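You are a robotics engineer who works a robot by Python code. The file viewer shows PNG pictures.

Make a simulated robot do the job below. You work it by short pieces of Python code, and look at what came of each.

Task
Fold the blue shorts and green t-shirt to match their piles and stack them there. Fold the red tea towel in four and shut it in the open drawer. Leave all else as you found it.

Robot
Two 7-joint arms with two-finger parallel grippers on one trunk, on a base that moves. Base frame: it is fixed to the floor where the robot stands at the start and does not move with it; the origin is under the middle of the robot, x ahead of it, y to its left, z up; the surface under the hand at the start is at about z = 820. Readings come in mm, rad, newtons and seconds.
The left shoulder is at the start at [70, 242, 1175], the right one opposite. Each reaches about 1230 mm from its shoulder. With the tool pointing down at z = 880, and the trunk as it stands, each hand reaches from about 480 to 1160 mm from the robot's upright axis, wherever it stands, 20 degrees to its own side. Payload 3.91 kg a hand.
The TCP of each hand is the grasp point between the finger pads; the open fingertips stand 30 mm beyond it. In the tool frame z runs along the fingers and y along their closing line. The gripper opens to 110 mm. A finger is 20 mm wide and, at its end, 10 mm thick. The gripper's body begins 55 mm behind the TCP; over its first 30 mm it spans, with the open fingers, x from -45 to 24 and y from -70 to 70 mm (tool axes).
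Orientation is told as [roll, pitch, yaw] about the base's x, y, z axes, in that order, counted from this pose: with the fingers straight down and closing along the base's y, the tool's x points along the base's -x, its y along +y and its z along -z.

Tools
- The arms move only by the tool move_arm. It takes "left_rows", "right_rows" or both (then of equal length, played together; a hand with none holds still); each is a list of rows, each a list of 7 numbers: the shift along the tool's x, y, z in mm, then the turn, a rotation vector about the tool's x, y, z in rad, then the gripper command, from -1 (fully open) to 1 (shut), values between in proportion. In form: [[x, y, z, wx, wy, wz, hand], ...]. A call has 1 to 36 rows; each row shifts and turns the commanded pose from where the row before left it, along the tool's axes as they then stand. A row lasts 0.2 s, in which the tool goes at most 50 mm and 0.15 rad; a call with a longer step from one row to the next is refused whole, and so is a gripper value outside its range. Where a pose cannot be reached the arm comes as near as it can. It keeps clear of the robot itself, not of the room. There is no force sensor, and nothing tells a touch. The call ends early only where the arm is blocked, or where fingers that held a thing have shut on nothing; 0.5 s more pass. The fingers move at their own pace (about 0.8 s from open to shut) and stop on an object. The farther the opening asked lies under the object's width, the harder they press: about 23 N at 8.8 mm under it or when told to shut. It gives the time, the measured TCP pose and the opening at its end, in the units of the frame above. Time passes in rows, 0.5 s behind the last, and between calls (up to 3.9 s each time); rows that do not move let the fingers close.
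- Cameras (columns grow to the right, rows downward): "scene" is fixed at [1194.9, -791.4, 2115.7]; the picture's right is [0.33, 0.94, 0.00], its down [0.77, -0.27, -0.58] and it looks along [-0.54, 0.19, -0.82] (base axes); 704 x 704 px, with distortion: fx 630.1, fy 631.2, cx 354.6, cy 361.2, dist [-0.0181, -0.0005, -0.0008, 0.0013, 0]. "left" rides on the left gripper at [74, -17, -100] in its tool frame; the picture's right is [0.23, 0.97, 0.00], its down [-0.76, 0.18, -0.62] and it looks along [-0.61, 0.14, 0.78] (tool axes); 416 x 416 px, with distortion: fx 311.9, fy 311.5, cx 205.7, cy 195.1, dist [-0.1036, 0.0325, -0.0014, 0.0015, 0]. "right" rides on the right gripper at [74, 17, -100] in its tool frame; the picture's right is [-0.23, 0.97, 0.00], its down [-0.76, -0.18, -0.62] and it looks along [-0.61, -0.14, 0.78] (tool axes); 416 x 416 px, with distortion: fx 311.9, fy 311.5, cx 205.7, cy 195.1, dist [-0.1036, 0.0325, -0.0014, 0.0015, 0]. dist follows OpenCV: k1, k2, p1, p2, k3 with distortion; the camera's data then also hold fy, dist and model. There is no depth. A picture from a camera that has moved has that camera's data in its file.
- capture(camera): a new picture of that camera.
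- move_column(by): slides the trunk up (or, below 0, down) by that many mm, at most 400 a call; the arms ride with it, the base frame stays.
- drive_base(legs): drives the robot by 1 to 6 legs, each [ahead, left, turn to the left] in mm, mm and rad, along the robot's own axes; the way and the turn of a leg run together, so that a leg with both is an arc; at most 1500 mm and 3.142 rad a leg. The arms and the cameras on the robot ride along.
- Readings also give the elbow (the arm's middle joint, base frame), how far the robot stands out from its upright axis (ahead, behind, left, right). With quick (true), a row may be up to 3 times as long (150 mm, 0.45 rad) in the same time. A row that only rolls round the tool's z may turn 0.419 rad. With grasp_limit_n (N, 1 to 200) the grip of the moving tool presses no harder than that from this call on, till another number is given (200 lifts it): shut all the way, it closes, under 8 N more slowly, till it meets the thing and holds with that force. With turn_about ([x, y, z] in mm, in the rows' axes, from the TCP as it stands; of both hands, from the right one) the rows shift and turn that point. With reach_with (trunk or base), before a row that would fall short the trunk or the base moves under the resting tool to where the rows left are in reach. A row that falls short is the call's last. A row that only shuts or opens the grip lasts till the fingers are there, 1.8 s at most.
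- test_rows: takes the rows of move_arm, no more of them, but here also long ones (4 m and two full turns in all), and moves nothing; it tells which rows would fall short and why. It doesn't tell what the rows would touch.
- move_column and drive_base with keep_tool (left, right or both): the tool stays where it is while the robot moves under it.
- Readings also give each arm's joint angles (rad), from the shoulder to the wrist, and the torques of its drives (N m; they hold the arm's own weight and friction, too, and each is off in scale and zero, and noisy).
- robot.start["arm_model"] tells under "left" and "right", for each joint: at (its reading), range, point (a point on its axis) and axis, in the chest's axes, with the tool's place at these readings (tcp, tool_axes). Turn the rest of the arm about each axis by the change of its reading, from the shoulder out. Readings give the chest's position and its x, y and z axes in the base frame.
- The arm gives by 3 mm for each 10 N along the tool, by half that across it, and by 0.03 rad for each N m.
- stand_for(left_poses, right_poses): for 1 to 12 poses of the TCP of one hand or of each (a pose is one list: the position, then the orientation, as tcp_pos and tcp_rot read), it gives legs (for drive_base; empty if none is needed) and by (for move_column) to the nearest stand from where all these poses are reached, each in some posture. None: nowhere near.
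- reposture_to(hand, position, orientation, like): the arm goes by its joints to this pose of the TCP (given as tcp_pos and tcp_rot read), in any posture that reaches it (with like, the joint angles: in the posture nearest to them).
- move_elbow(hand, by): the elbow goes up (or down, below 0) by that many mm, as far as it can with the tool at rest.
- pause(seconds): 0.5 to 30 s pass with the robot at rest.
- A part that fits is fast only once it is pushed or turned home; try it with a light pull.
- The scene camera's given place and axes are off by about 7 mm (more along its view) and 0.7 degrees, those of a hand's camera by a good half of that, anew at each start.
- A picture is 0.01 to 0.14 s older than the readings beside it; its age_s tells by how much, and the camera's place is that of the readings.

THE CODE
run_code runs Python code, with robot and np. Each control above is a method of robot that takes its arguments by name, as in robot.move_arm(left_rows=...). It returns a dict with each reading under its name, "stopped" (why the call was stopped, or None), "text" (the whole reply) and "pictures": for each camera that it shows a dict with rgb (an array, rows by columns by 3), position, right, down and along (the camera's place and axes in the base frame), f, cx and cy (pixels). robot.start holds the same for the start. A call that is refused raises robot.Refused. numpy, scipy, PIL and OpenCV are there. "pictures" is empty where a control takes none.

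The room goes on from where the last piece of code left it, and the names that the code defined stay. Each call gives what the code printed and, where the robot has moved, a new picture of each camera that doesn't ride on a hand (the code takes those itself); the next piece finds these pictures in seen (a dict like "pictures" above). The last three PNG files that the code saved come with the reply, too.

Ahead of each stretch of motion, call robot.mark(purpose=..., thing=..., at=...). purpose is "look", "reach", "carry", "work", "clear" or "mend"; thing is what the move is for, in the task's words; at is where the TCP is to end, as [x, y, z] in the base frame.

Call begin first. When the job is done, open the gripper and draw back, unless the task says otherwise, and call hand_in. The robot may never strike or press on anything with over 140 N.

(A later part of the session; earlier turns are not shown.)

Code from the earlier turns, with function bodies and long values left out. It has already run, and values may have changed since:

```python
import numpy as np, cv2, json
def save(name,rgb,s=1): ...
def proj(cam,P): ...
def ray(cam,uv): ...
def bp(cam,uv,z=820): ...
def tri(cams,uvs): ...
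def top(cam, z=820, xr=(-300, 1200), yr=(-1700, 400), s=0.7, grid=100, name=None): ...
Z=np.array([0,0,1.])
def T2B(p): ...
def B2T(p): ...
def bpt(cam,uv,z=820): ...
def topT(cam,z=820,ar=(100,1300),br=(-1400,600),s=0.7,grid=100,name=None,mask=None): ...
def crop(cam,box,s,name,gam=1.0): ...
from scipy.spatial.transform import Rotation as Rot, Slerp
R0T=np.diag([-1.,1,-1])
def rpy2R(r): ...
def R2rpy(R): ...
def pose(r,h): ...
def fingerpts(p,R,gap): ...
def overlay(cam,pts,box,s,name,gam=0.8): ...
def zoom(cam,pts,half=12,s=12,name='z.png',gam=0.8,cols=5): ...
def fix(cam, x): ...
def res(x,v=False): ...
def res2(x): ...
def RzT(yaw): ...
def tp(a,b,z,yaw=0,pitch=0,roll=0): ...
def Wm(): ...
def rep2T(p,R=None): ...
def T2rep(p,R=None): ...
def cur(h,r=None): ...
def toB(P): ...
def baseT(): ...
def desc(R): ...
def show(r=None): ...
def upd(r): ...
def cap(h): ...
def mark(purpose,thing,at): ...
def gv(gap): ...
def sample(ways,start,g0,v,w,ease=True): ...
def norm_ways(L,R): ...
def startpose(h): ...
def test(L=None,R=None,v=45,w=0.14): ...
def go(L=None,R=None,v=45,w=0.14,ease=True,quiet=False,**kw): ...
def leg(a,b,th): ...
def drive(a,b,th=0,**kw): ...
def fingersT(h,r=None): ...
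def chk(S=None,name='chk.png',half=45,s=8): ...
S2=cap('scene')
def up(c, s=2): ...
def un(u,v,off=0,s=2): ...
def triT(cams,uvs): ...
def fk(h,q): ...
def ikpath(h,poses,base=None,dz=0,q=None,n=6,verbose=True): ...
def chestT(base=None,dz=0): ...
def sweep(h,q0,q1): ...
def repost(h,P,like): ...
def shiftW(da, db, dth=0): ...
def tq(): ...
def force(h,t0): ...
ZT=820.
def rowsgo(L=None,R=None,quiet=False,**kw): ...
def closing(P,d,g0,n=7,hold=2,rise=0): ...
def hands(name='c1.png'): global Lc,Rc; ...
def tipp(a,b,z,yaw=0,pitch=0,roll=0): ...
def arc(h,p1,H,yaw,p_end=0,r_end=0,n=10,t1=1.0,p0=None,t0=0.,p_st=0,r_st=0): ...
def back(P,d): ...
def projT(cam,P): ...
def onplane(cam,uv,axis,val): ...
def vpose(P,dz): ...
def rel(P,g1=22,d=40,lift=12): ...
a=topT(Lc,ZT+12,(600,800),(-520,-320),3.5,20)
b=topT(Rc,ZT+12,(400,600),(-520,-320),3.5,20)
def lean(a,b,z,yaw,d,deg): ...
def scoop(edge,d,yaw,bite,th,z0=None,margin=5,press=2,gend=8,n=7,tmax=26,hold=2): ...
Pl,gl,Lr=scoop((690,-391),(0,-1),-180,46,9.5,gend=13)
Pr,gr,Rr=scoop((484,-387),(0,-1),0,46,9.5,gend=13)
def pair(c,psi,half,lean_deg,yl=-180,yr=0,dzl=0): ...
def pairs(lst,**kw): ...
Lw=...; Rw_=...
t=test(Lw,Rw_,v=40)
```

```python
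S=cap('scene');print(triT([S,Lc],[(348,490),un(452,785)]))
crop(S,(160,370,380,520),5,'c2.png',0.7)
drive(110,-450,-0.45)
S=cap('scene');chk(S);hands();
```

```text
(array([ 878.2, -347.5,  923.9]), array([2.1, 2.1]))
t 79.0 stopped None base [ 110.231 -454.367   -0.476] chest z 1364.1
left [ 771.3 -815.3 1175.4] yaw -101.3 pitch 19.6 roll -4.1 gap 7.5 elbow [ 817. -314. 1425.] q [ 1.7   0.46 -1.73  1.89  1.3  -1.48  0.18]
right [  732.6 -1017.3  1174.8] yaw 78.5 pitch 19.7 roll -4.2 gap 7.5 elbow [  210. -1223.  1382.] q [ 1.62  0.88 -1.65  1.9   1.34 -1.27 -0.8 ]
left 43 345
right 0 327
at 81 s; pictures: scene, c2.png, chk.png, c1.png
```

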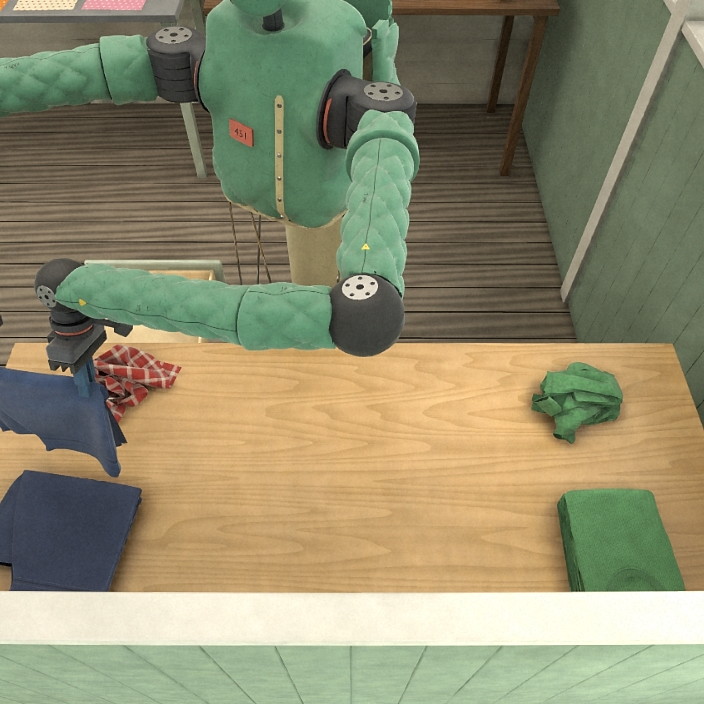

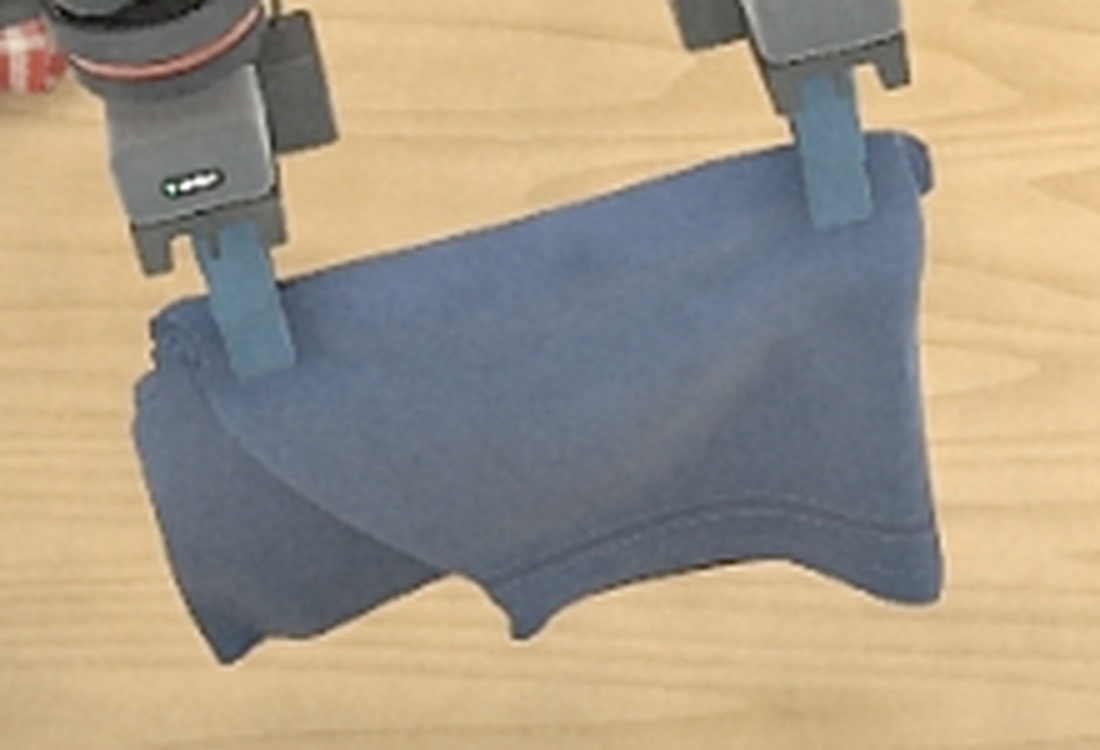

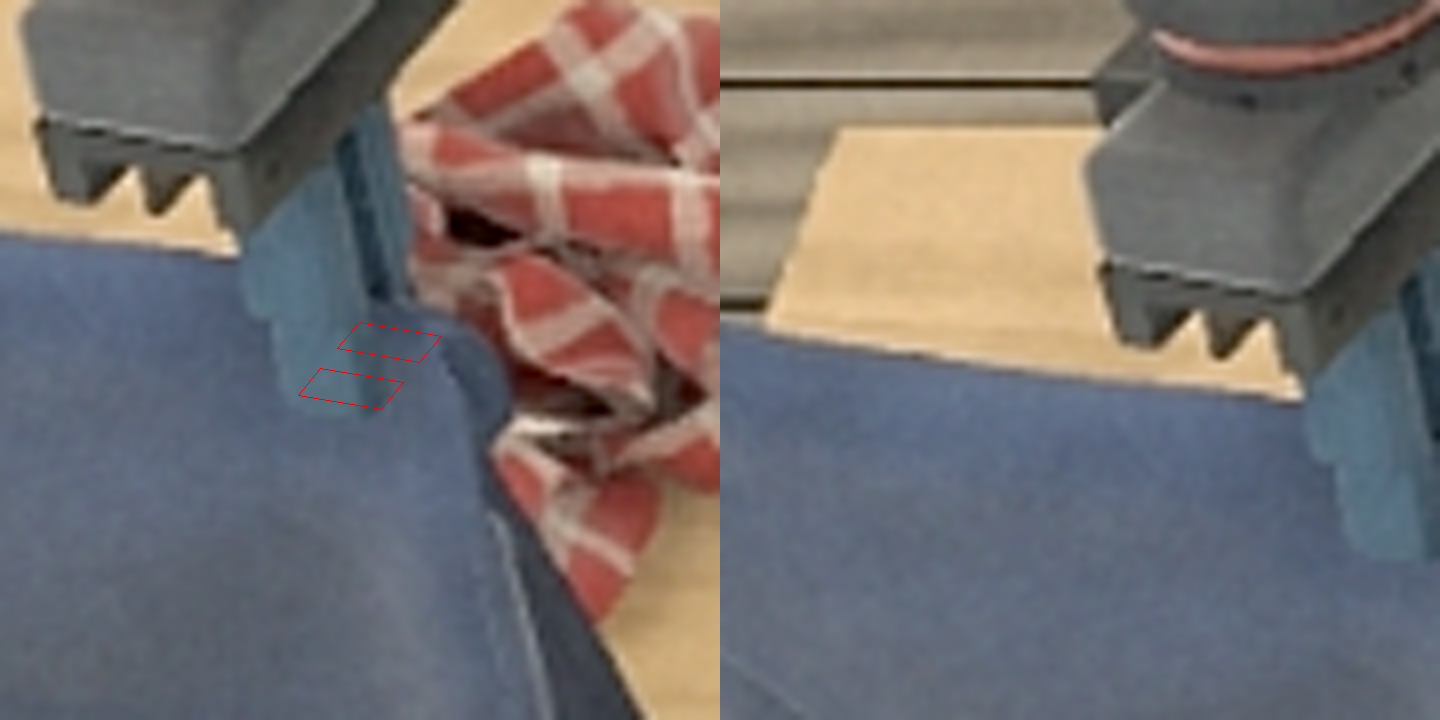

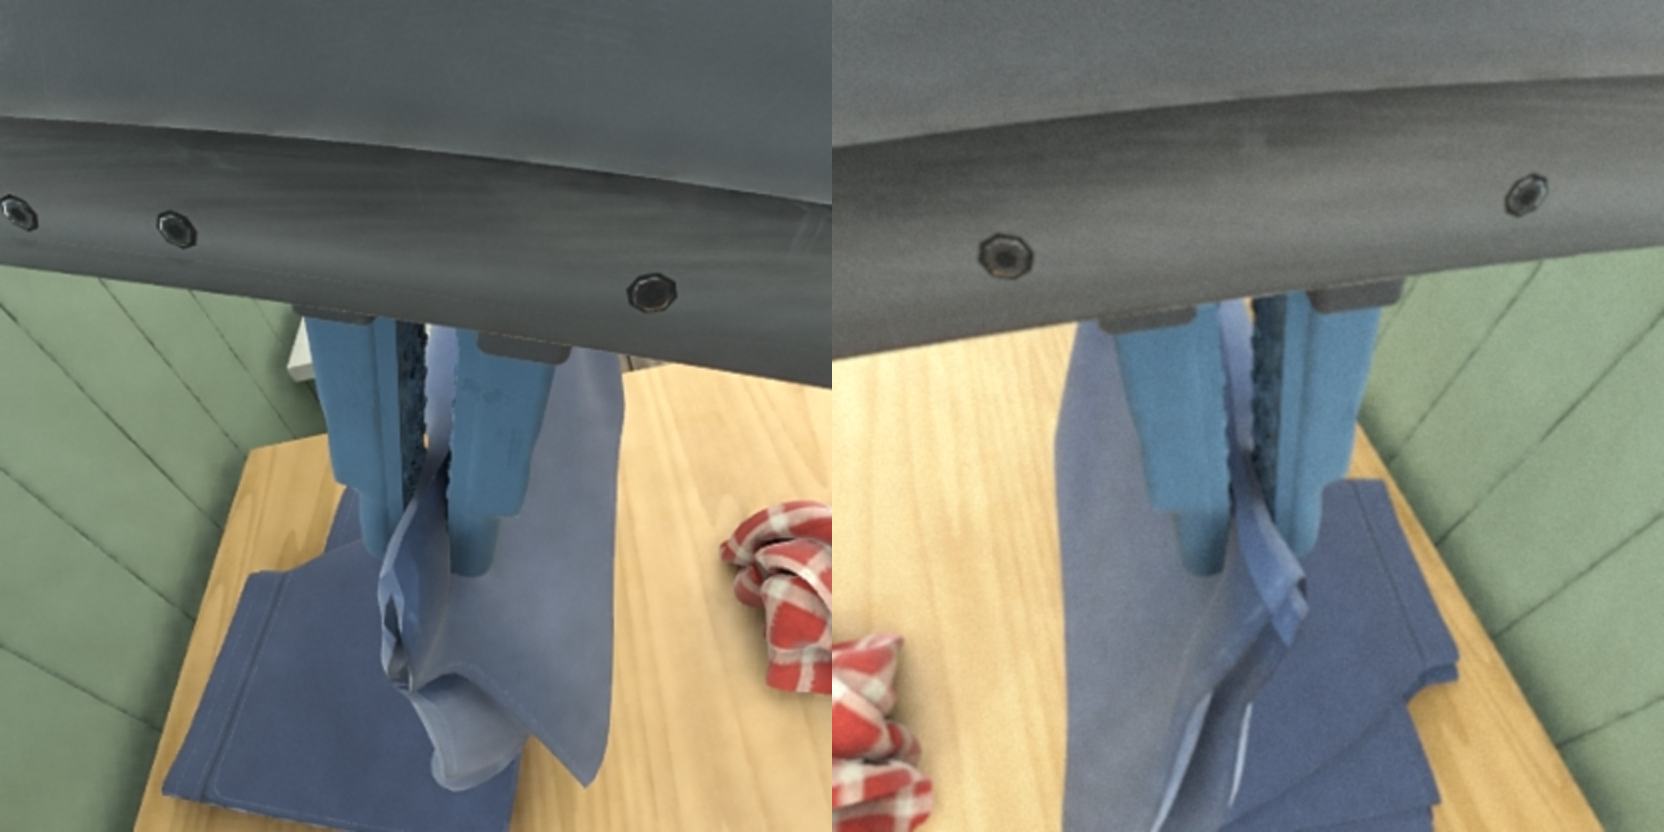

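```python
print('pile centre corner',triT([Lc,Rc],[un(168,782),un(1383,480,832)]))
print('pile outer corner',triT([Lc,Rc],[un(252,574),un(1458,660,832)]))
print('table corner',bpt(Lc,un(247,451),ZT))
print('hem inner',triT([Lc,S],[un(587,787),(126,442)]))
print('waist centre',triT([Lc,S],[un(445,785),(116,475)]))
a=topT(Lc,847,(750,1200),(-1200,-700),1.5,50);b=topT(Rc,847,(750,1200),(-1200,-700),1.5,50);save('c2.png',np.hstack([a,b]))
topT(S,847,(750,1200),(-1200,-700),1.5,50,name='top.png');
crop(S,(0,340,200,500),5,'c1.png',0.7)
```

```text
pile centre corner (array([1096. , -839.3,  848.2]), array([1.6, 1.6]))
pile outer corner (array([ 1070.2, -1021.9,   840.3]), array([0.4, 0.4]))
table corner [[ 1140.274863  -1209.3989091   820.       ]]
hem inner (array([ 774.4, -812.2,  932.3]), array([1.3, 1.3]))
waist centre (array([ 847.7, -818. ,  928. ]), array([2.5, 2.5]))
at 81 s; pictures: c2.png, top.png, c1.png
```

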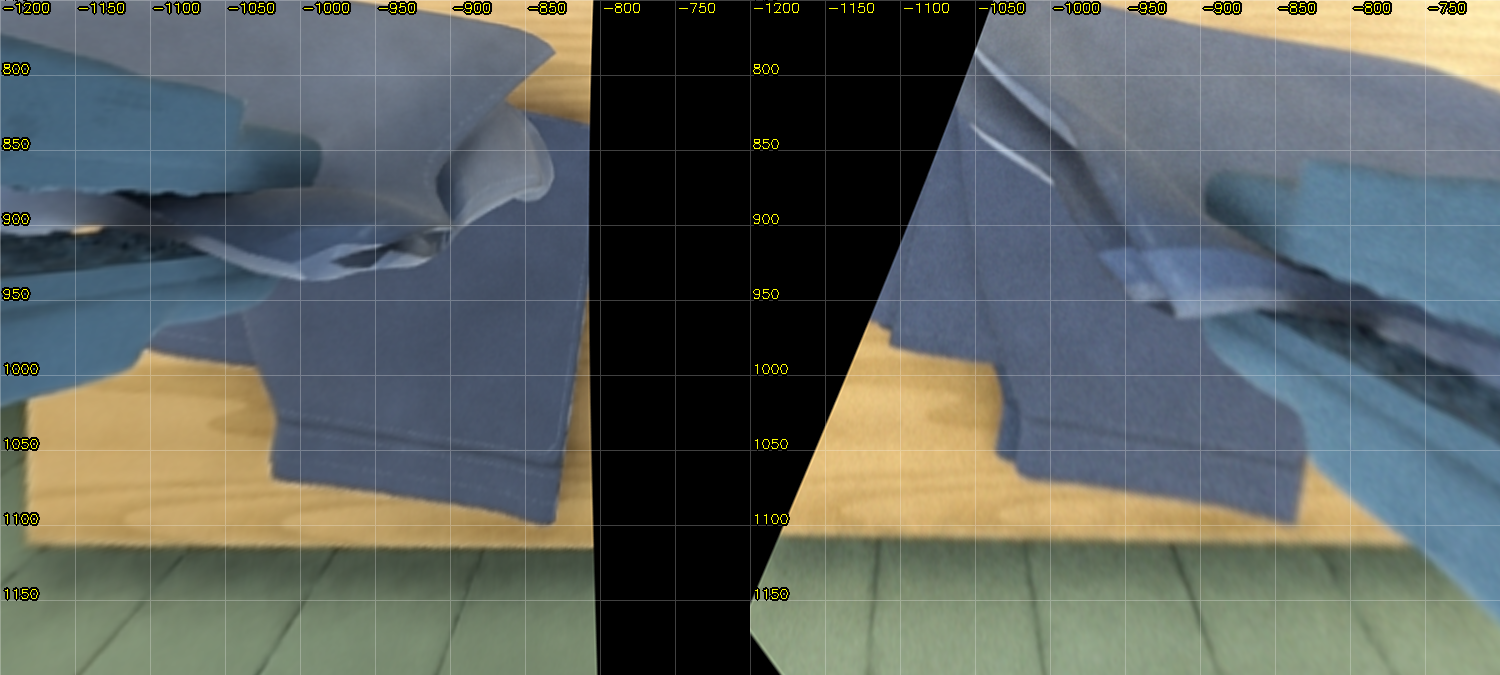

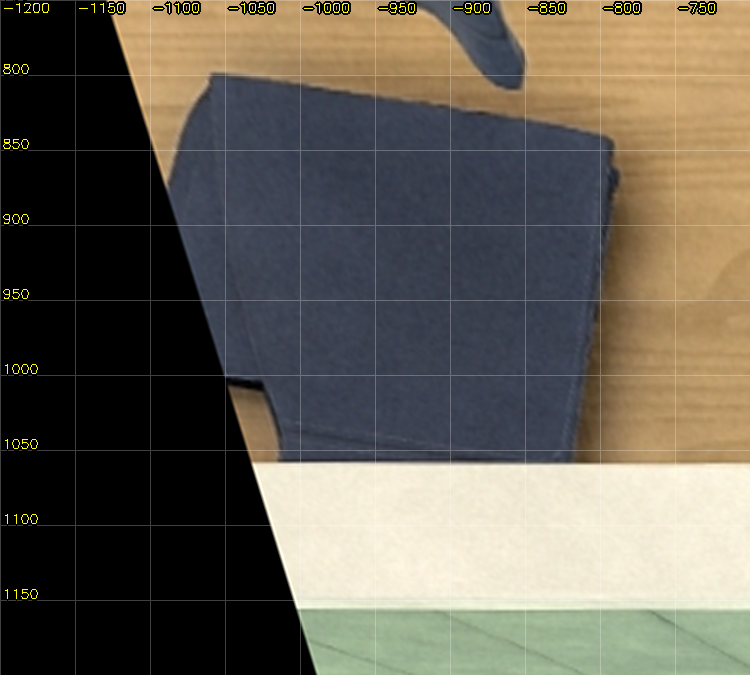

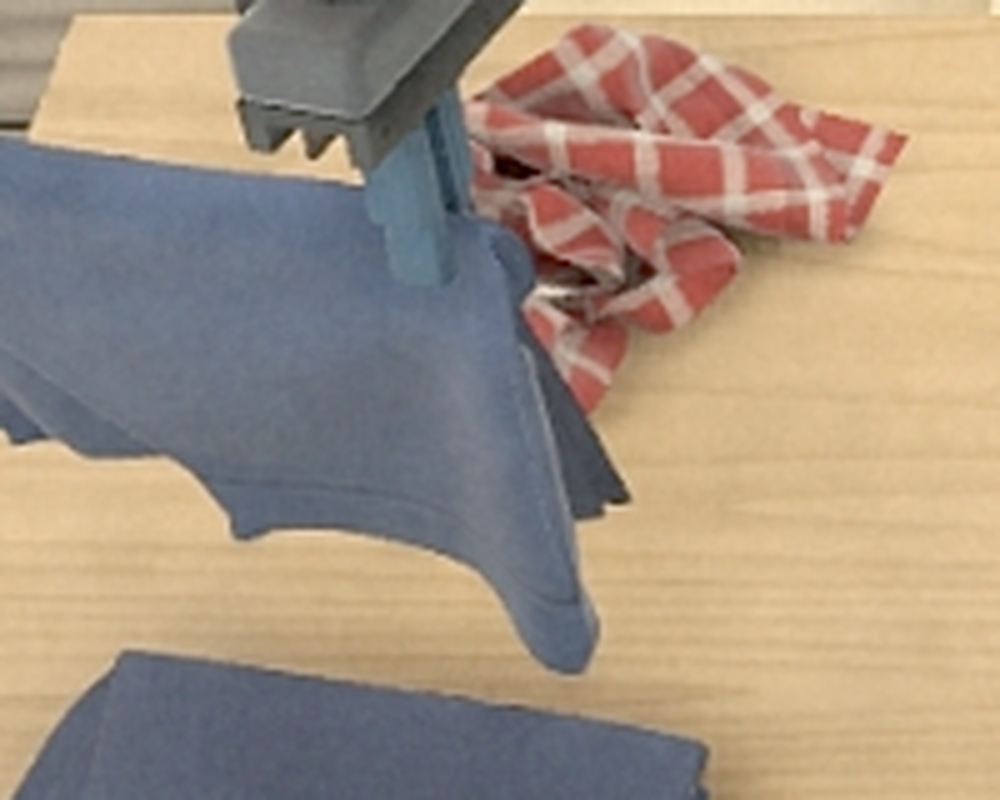

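```python
u=np.array([0.987,-0.16]);cf=np.array([842,-927.5]);psi=80.8
path=[(120,285,20),(225,250,20),(222,220,20),(175,203,22),(120,170,27),(62,112,34),(20,52,40),(6,30,43)]
Lw,Rw_=pairs([((*(cf+u*s),847+h),psi,103,l) for s,h,l in path])
t=test(Lw,Rw_,v=[40,30,15,25,30,30,25,20])
if 'every row' in t:
    mark('carry','blue shorts',Rw_[-1][0]);go(Lw[:5],Rw_[:5],v=[40,28,12,22,28]);hands();S=cap('scene');crop(S,(0,400,200,600),5,'c2.png',0.7)
```

```text
24 rows: every row is in reach
t 86.8 stopped None base [ 110.318 -454.017   -0.474] chest z 1363.6
left [ 962.3 -846.2 1043.4] yaw -100.3 pitch 26.4 roll -4.6 gap 7.5 elbow [ 816. -343. 1351.] q [ 1.56  0.4  -1.83  1.48  1.09 -1.25 -0.04]
right [  929.5 -1049.3  1042.9] yaw 79.7 pitch 26.5 roll -4.5 gap 7.5 elbow [  355. -1153.  1310.] q [ 1.46  0.59 -1.66  1.38  1.24 -0.99 -0.98]
 err left [-1.2 -3.3 -0.3]
 err right [-1.  -3.1 -0.8]
at 87 s; pictures: scene, c1.png, c2.png
```

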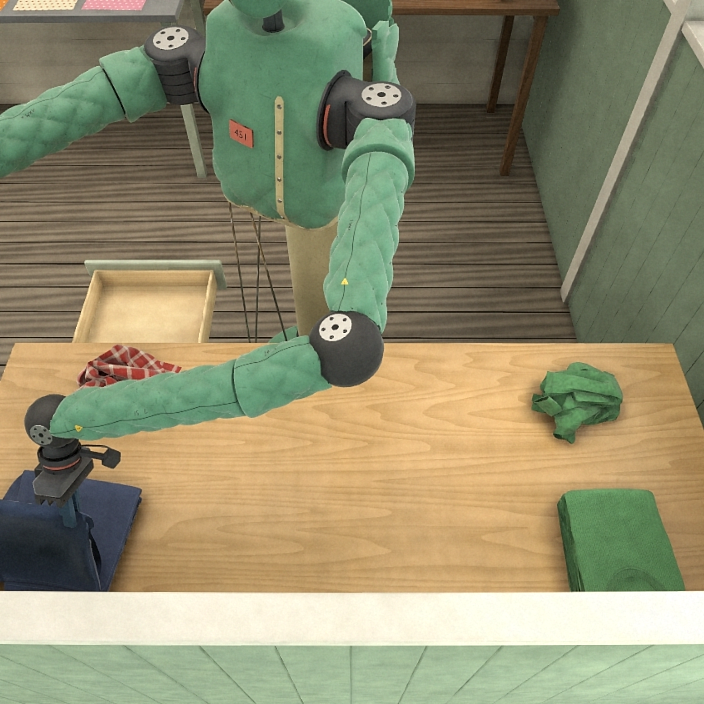

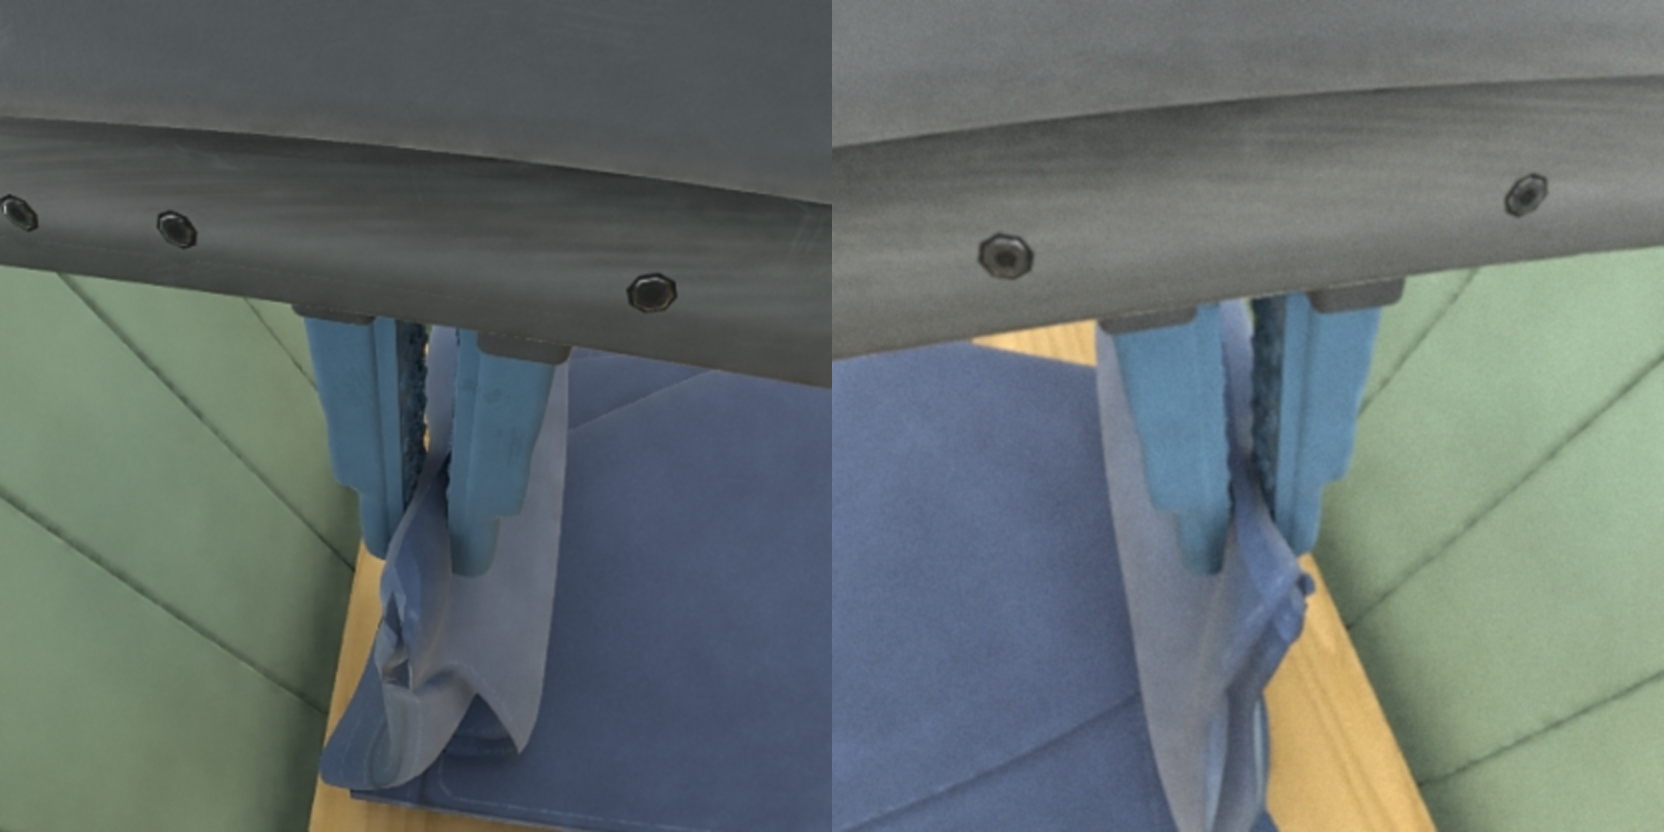

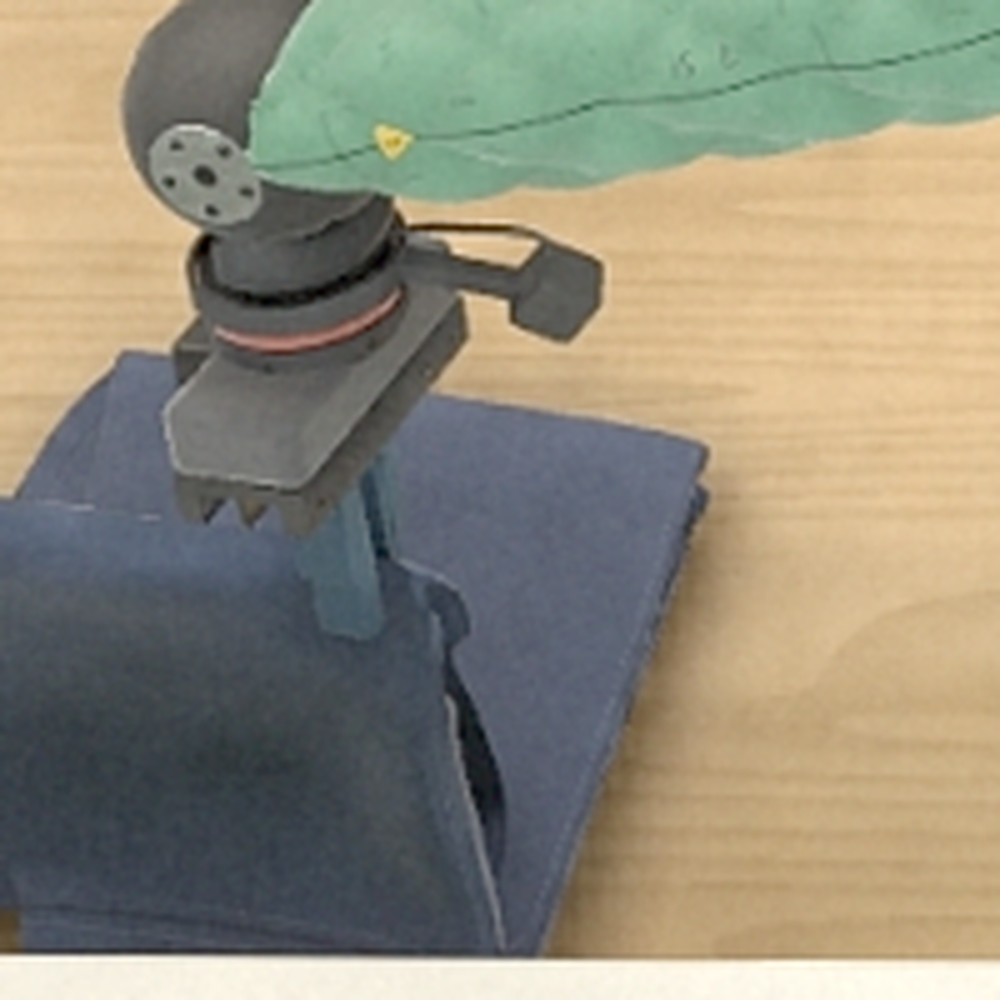

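```python
cf=np.array([843,-922.]);path=[(62,112,34),(20,52,40),(4,22,43)]
Lw,Rw_=pairs([((*(cf+u*s),847+h),psi,103,l) for s,h,l in path])
go(Lw,Rw_,v=[30,25,18]);hands();S=cap('scene');crop(S,(0,400,200,600),5,'c2.png',0.7)
a=topT(Lc,860,(750,1200),(-1200,-700),1.5,50);b=topT(S,860,(750,1200),(-1200,-700),1.5,50);save('top.png',np.hstack([a,b]))
```

```text
t 89.5 stopped None base [ 110.318 -454.017   -0.474] chest z 1363.4
left [ 842.9 -820.3  891.1] yaw -102.6 pitch 42.0 roll -8.2 gap 7.5 elbow [ 805. -359. 1268.] q [ 1.41  0.36 -2.    1.68  0.58 -1.33  0.42]
right [  809.9 -1023.3   891.1] yaw 77.3 pitch 42.3 roll -8.7 gap 7.5 elbow [  242. -1188.  1208.] q [ 1.19  0.77 -1.67  1.67  0.56 -0.73 -0.51]
 err left [-0.3 -2.6  0.2]
 err right [-0.4 -2.3  0.2]
at 89 s; pictures: scene, c1.png, c2.png, top.png
```

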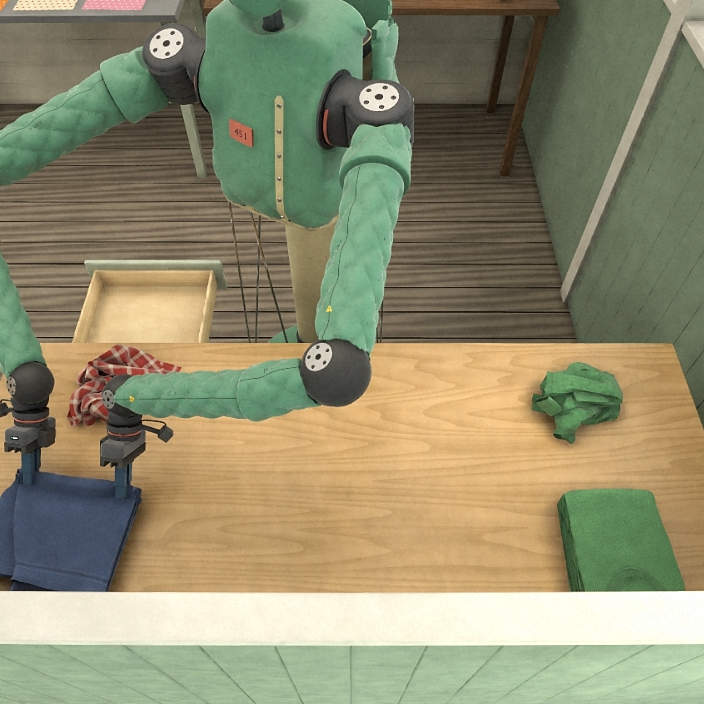

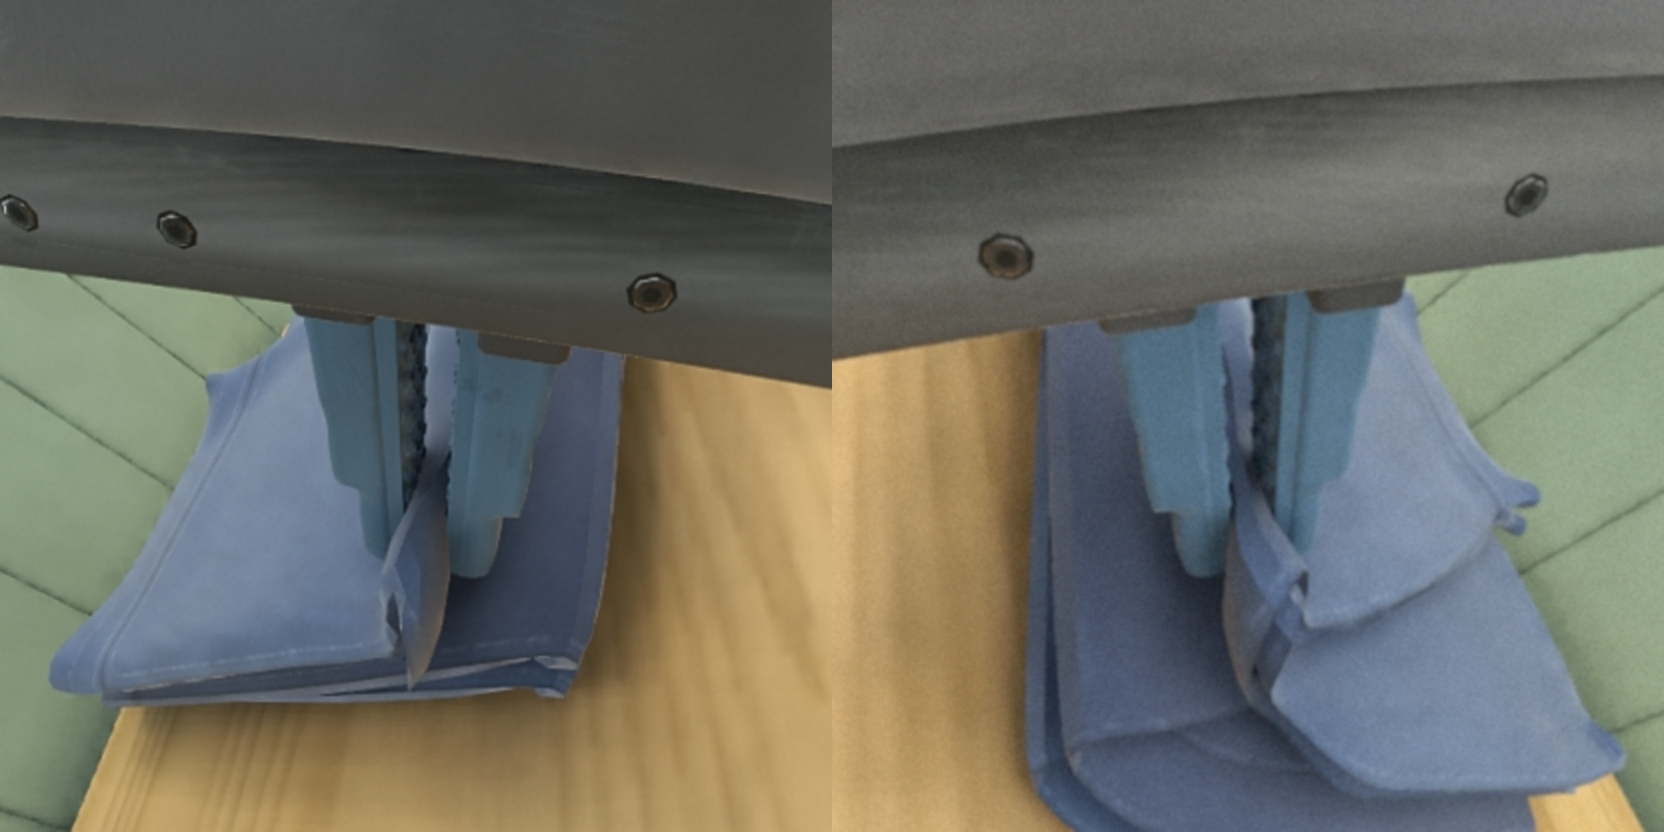

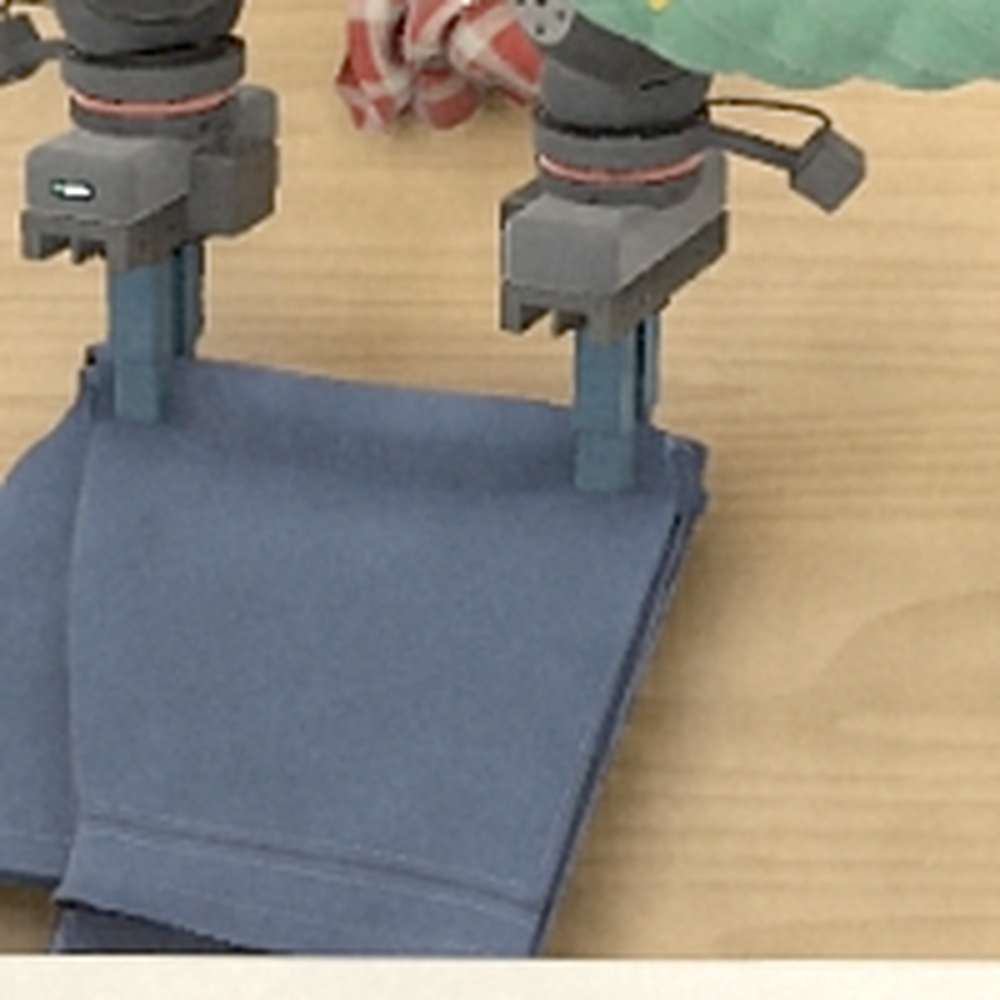

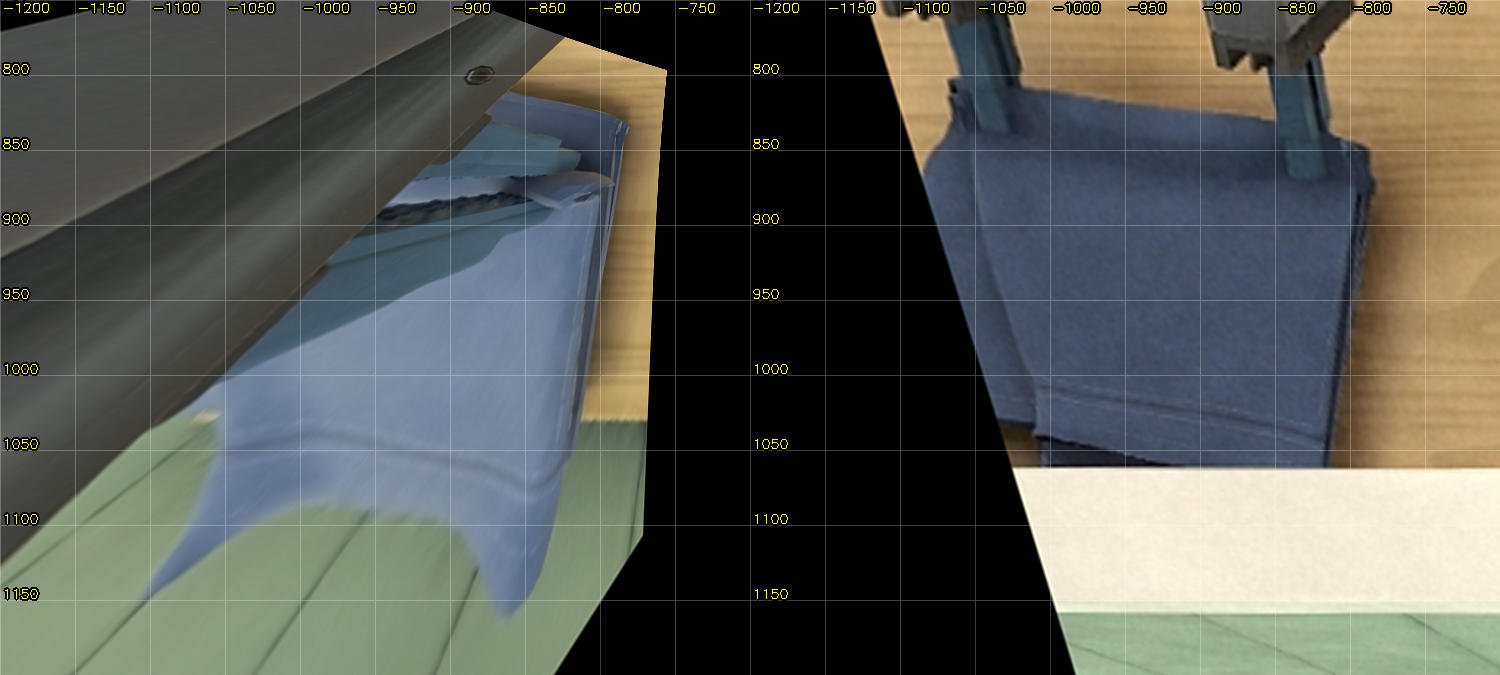

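```python
Lw,Rw_=pairs([((*(cf+u*s),847+h),psi,103,l) for s,h,l in [(1,17,46),(-4,19,46),(-34,36,46),(-70,95,35)]])
gs=[None,gv(26),gv(30),gv(40)]
Lw=list(zip(Lw,gs));Rw_=list(zip(Rw_,gs))
mark('clear','blue shorts',Rw_[-1][0][0]);go(Lw,Rw_,v=[8,1.6,14,35]);hands();S=cap('scene');crop(S,(0,400,200,600),5,'c2.png',0.7)
```

```text
t 93.2 stopped None base [ 110.318 -454.017   -0.474] chest z 1363.6
left [ 772.6 -808.5  966.5] yaw -101.1 pitch 34.7 roll -6.1 gap 41.0 elbow [ 813. -343. 1305.] q [ 1.48  0.4  -1.93  1.87  0.76 -1.44  0.41]
right [  740.5 -1012.5   965.2] yaw 79.1 pitch 34.6 roll -6.0 gap 41.0 elbow [  199. -1216.  1265.] q [ 1.31  0.88 -1.7   1.88  0.79 -0.9  -0.61]
 err left [-0.8 -2.1 -0.1]
 err right [ 0.1 -2.8 -1.4]
at 93 s; pictures: scene, c1.png, c2.png
```

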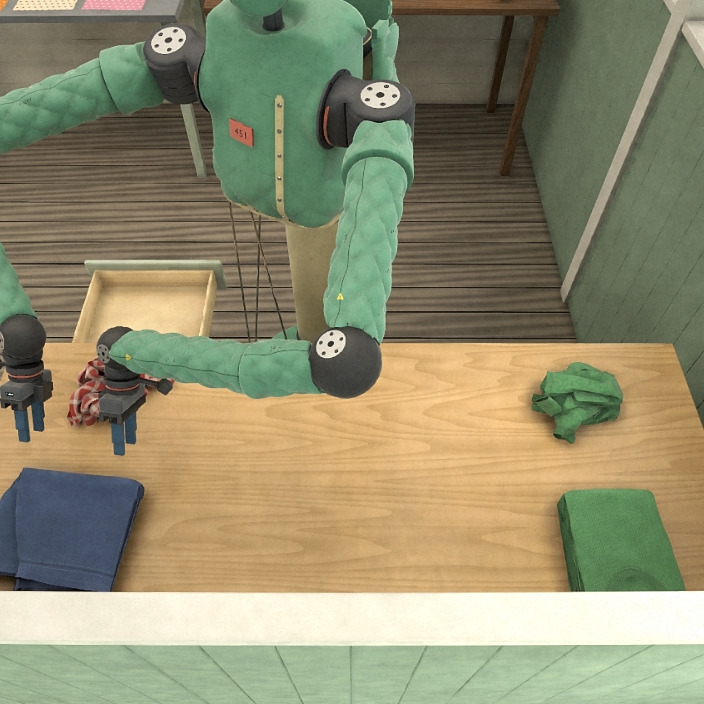

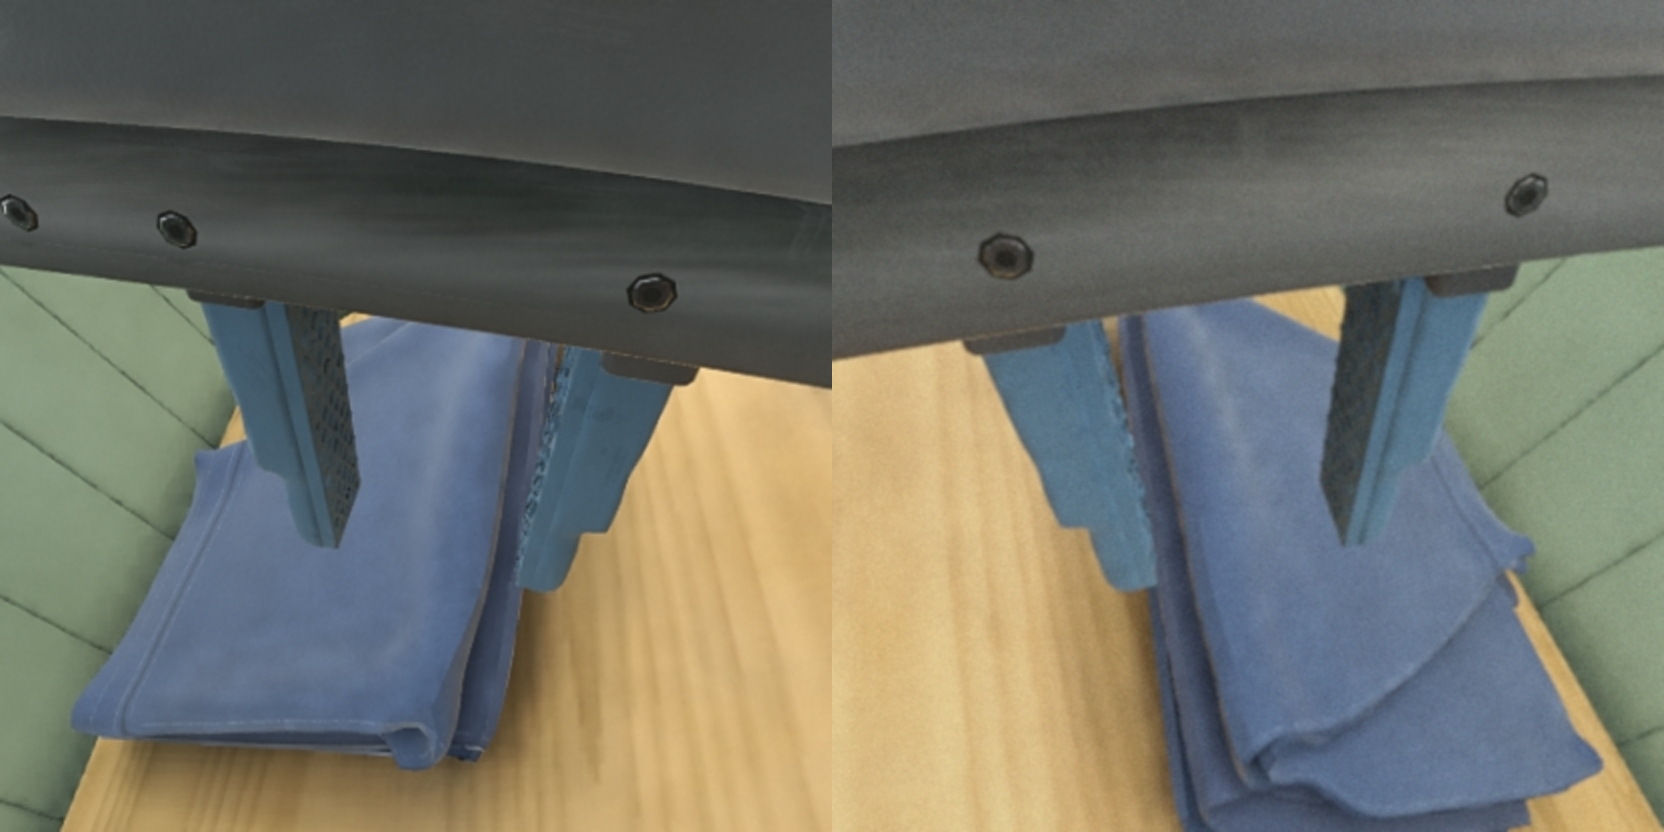

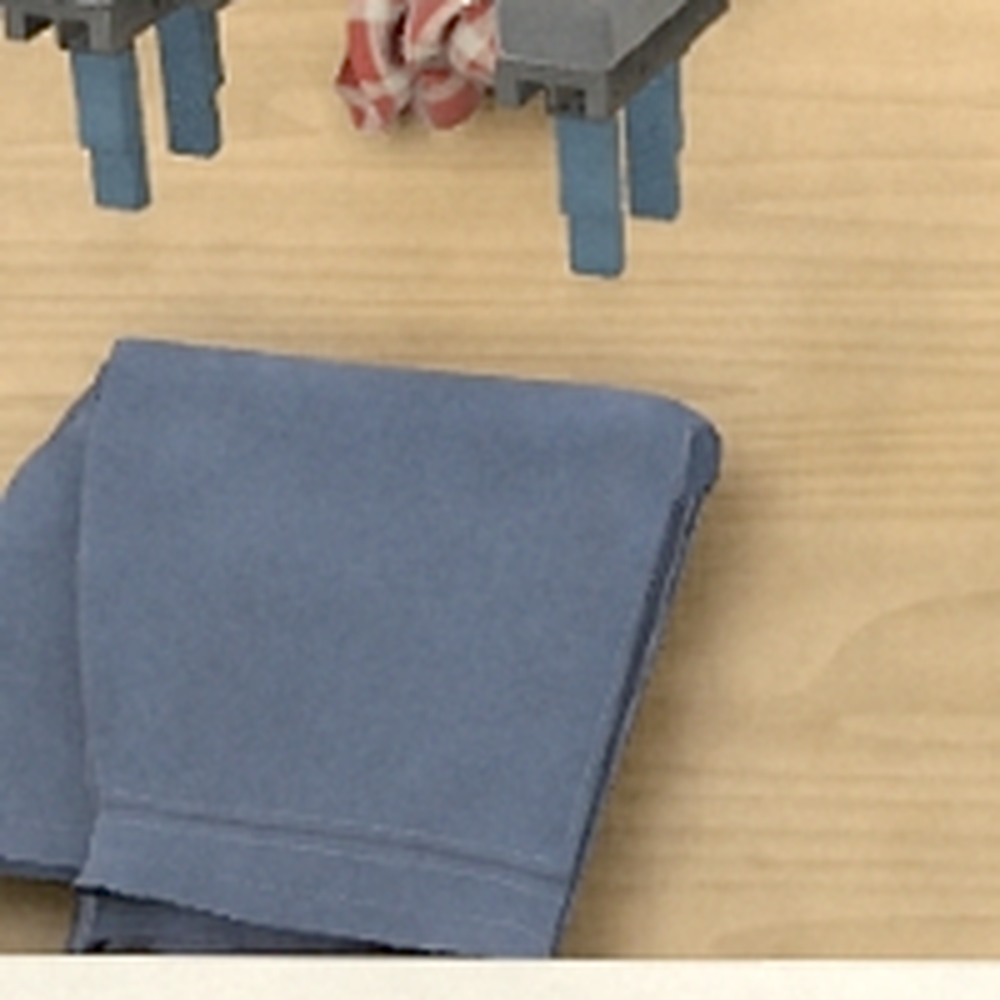

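```python
a=topT(S2,850,(750,1100),(-1150,-750),2,50);b=topT(S,850,(750,1100),(-1150,-750),2,50);save('top.png',np.hstack([a,b]))
print('my fold corner top',triT([S,Lc],[(138,484),un(392,735)]))
print('pile fold corner',bpt(Lc,un(487,748),845),bpt(Lc,un(474,762),828))
print('my waist outer',triT([S,Lc,Rc],[(15.5,577),un(197,452),un(1535,548,832)]))
save('c1.png',np.hstack([up(Lc,4)[700:1664,:1200],up(Rc,4)[700:1664,464:]]))
crop(S,(520,350,640,455),10,'c2.png',0.8)
```

```text
my fold corner top (array([ 845.2, -790.1,  877.3]), array([0.1, 0.1]))
pile fold corner [[ 828.63564342 -794.18218651  845.        ]] [[ 843.9820233  -795.66553962  828.        ]]
my waist outer (array([1040.8, -993.2,  883.4]), array([3.3, 2.5, 1.1]))
at 93 s; pictures: top.png, c2.png
```

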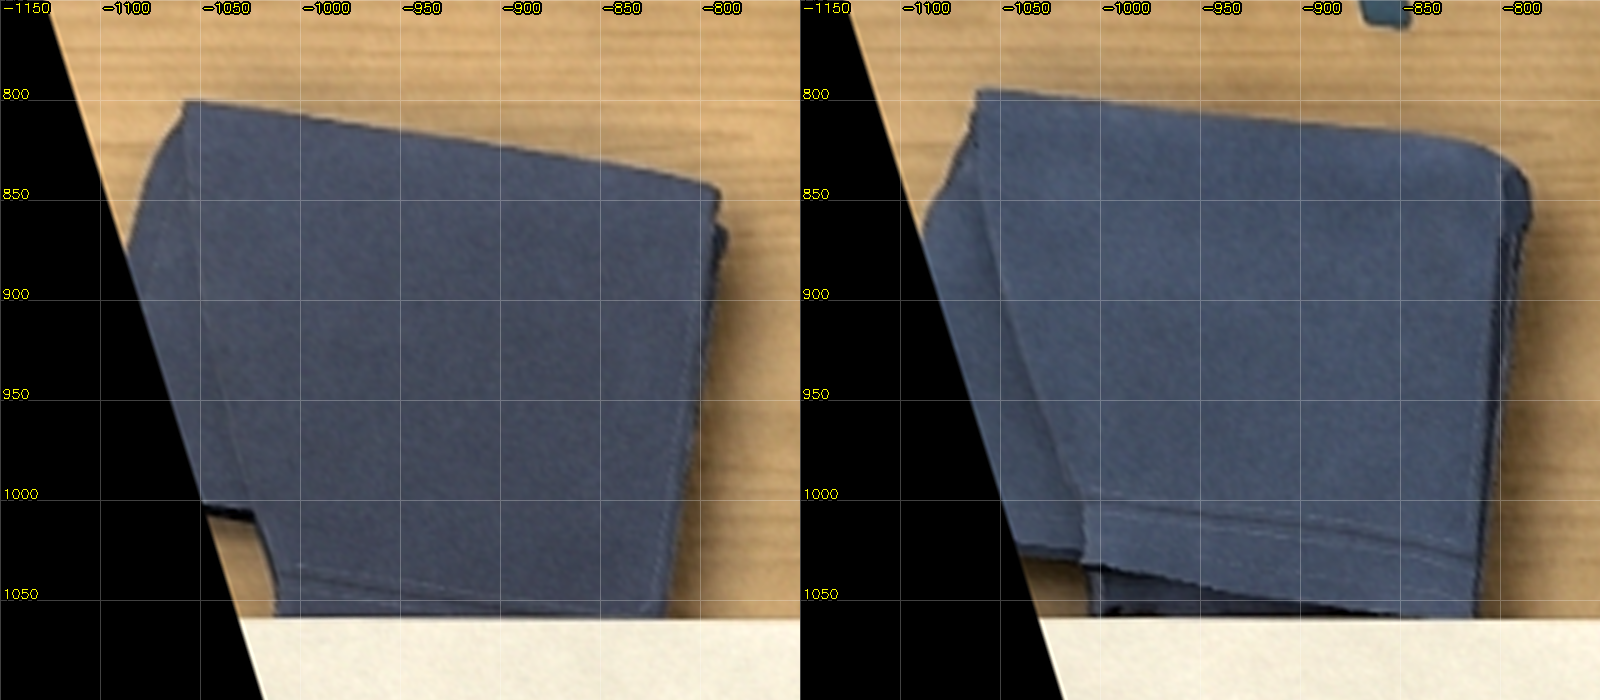

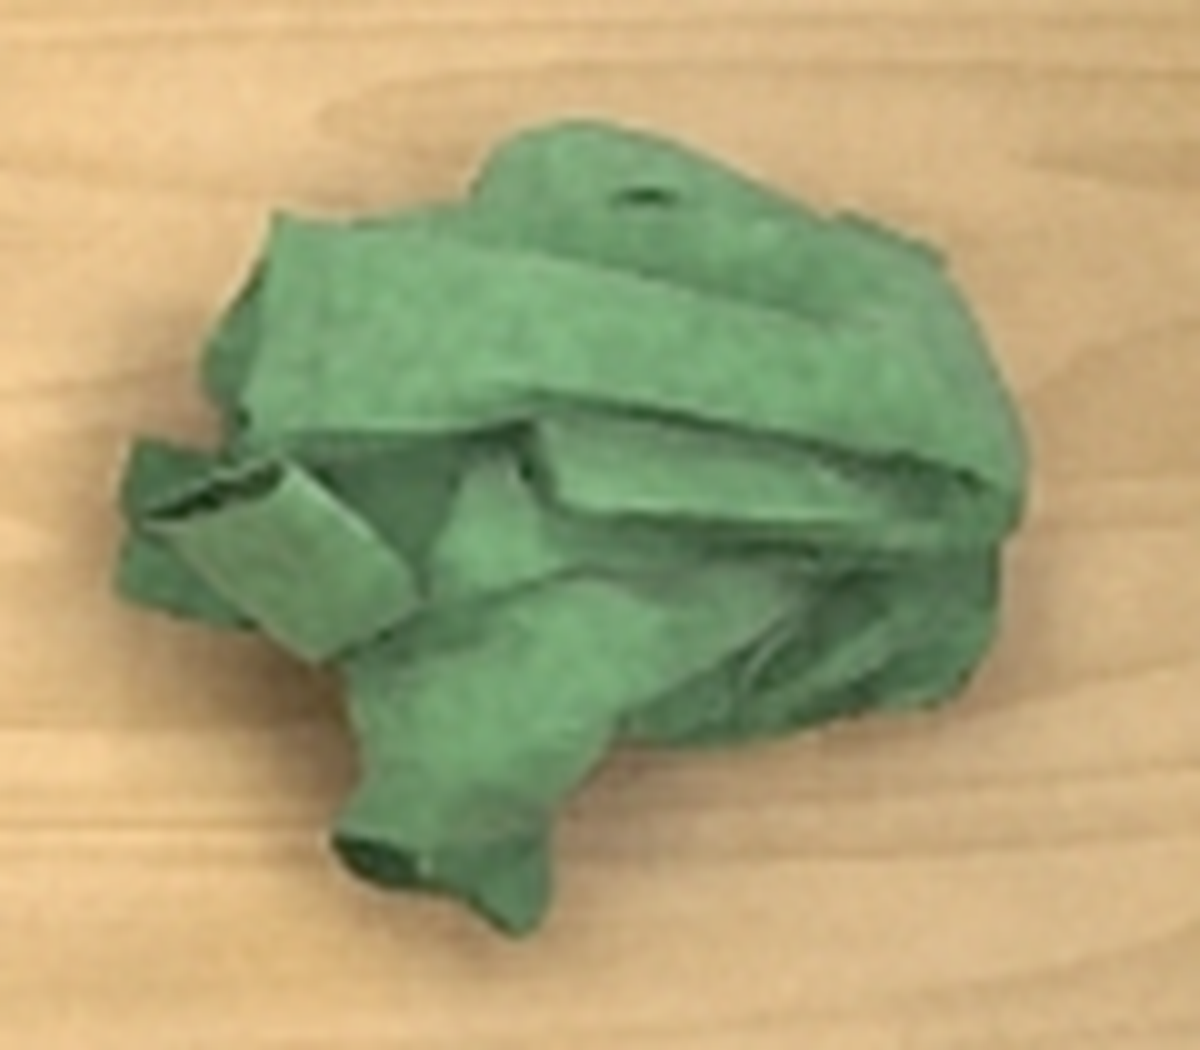

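```python
print('sill',onplane(S,[(683,25),(704,22),(704,62)],1,560),onplane(S,[(683,25),(704,22)],1,605))
print('wall base',bpt(S,[(575,343),(524,104),(548,200),(561,300)],0))
mark('reach','green t-shirt',[770,-260,966])
drive(20,-230,0)
S=cap('scene');chk(S)
```

```text
sill [[-317.8  560.  1252.2]
 [-221.8  560.  1309.1]
 [-139.   560.  1249.6]] [[-403.1  605.  1209. ]
 [-302.3  605.  1268.7]]
wall base [[ -174.25799865   602.64761903     0.        ]
 [-1881.30792206   659.46886646     0.        ]
 [-1062.3443455    649.30260309     0.        ]
 [ -409.50175318   588.78756999     0.        ]]
t 95.7 stopped None base [ 1.20600e+01 -2.28723e+02  1.30000e-02] chest z 1363.6
left [ 764.  -237.   965.9] yaw -68.1 pitch 33.0 roll 12.6 gap 41.0 elbow [ 586.  194. 1305.] q [ 1.48  0.4  -1.93  1.87  0.76 -1.44  0.41]
right [ 829.1 -433.1  966.2] yaw 112.1 pitch 32.9 roll 12.6 gap 41.0 elbow [ 442. -864. 1265.] q [ 1.31  0.88 -1.7   1.88  0.79 -0.9  -0.61]
left 357 397
right 262 426
at 96 s; pictures: scene, chk.png
```

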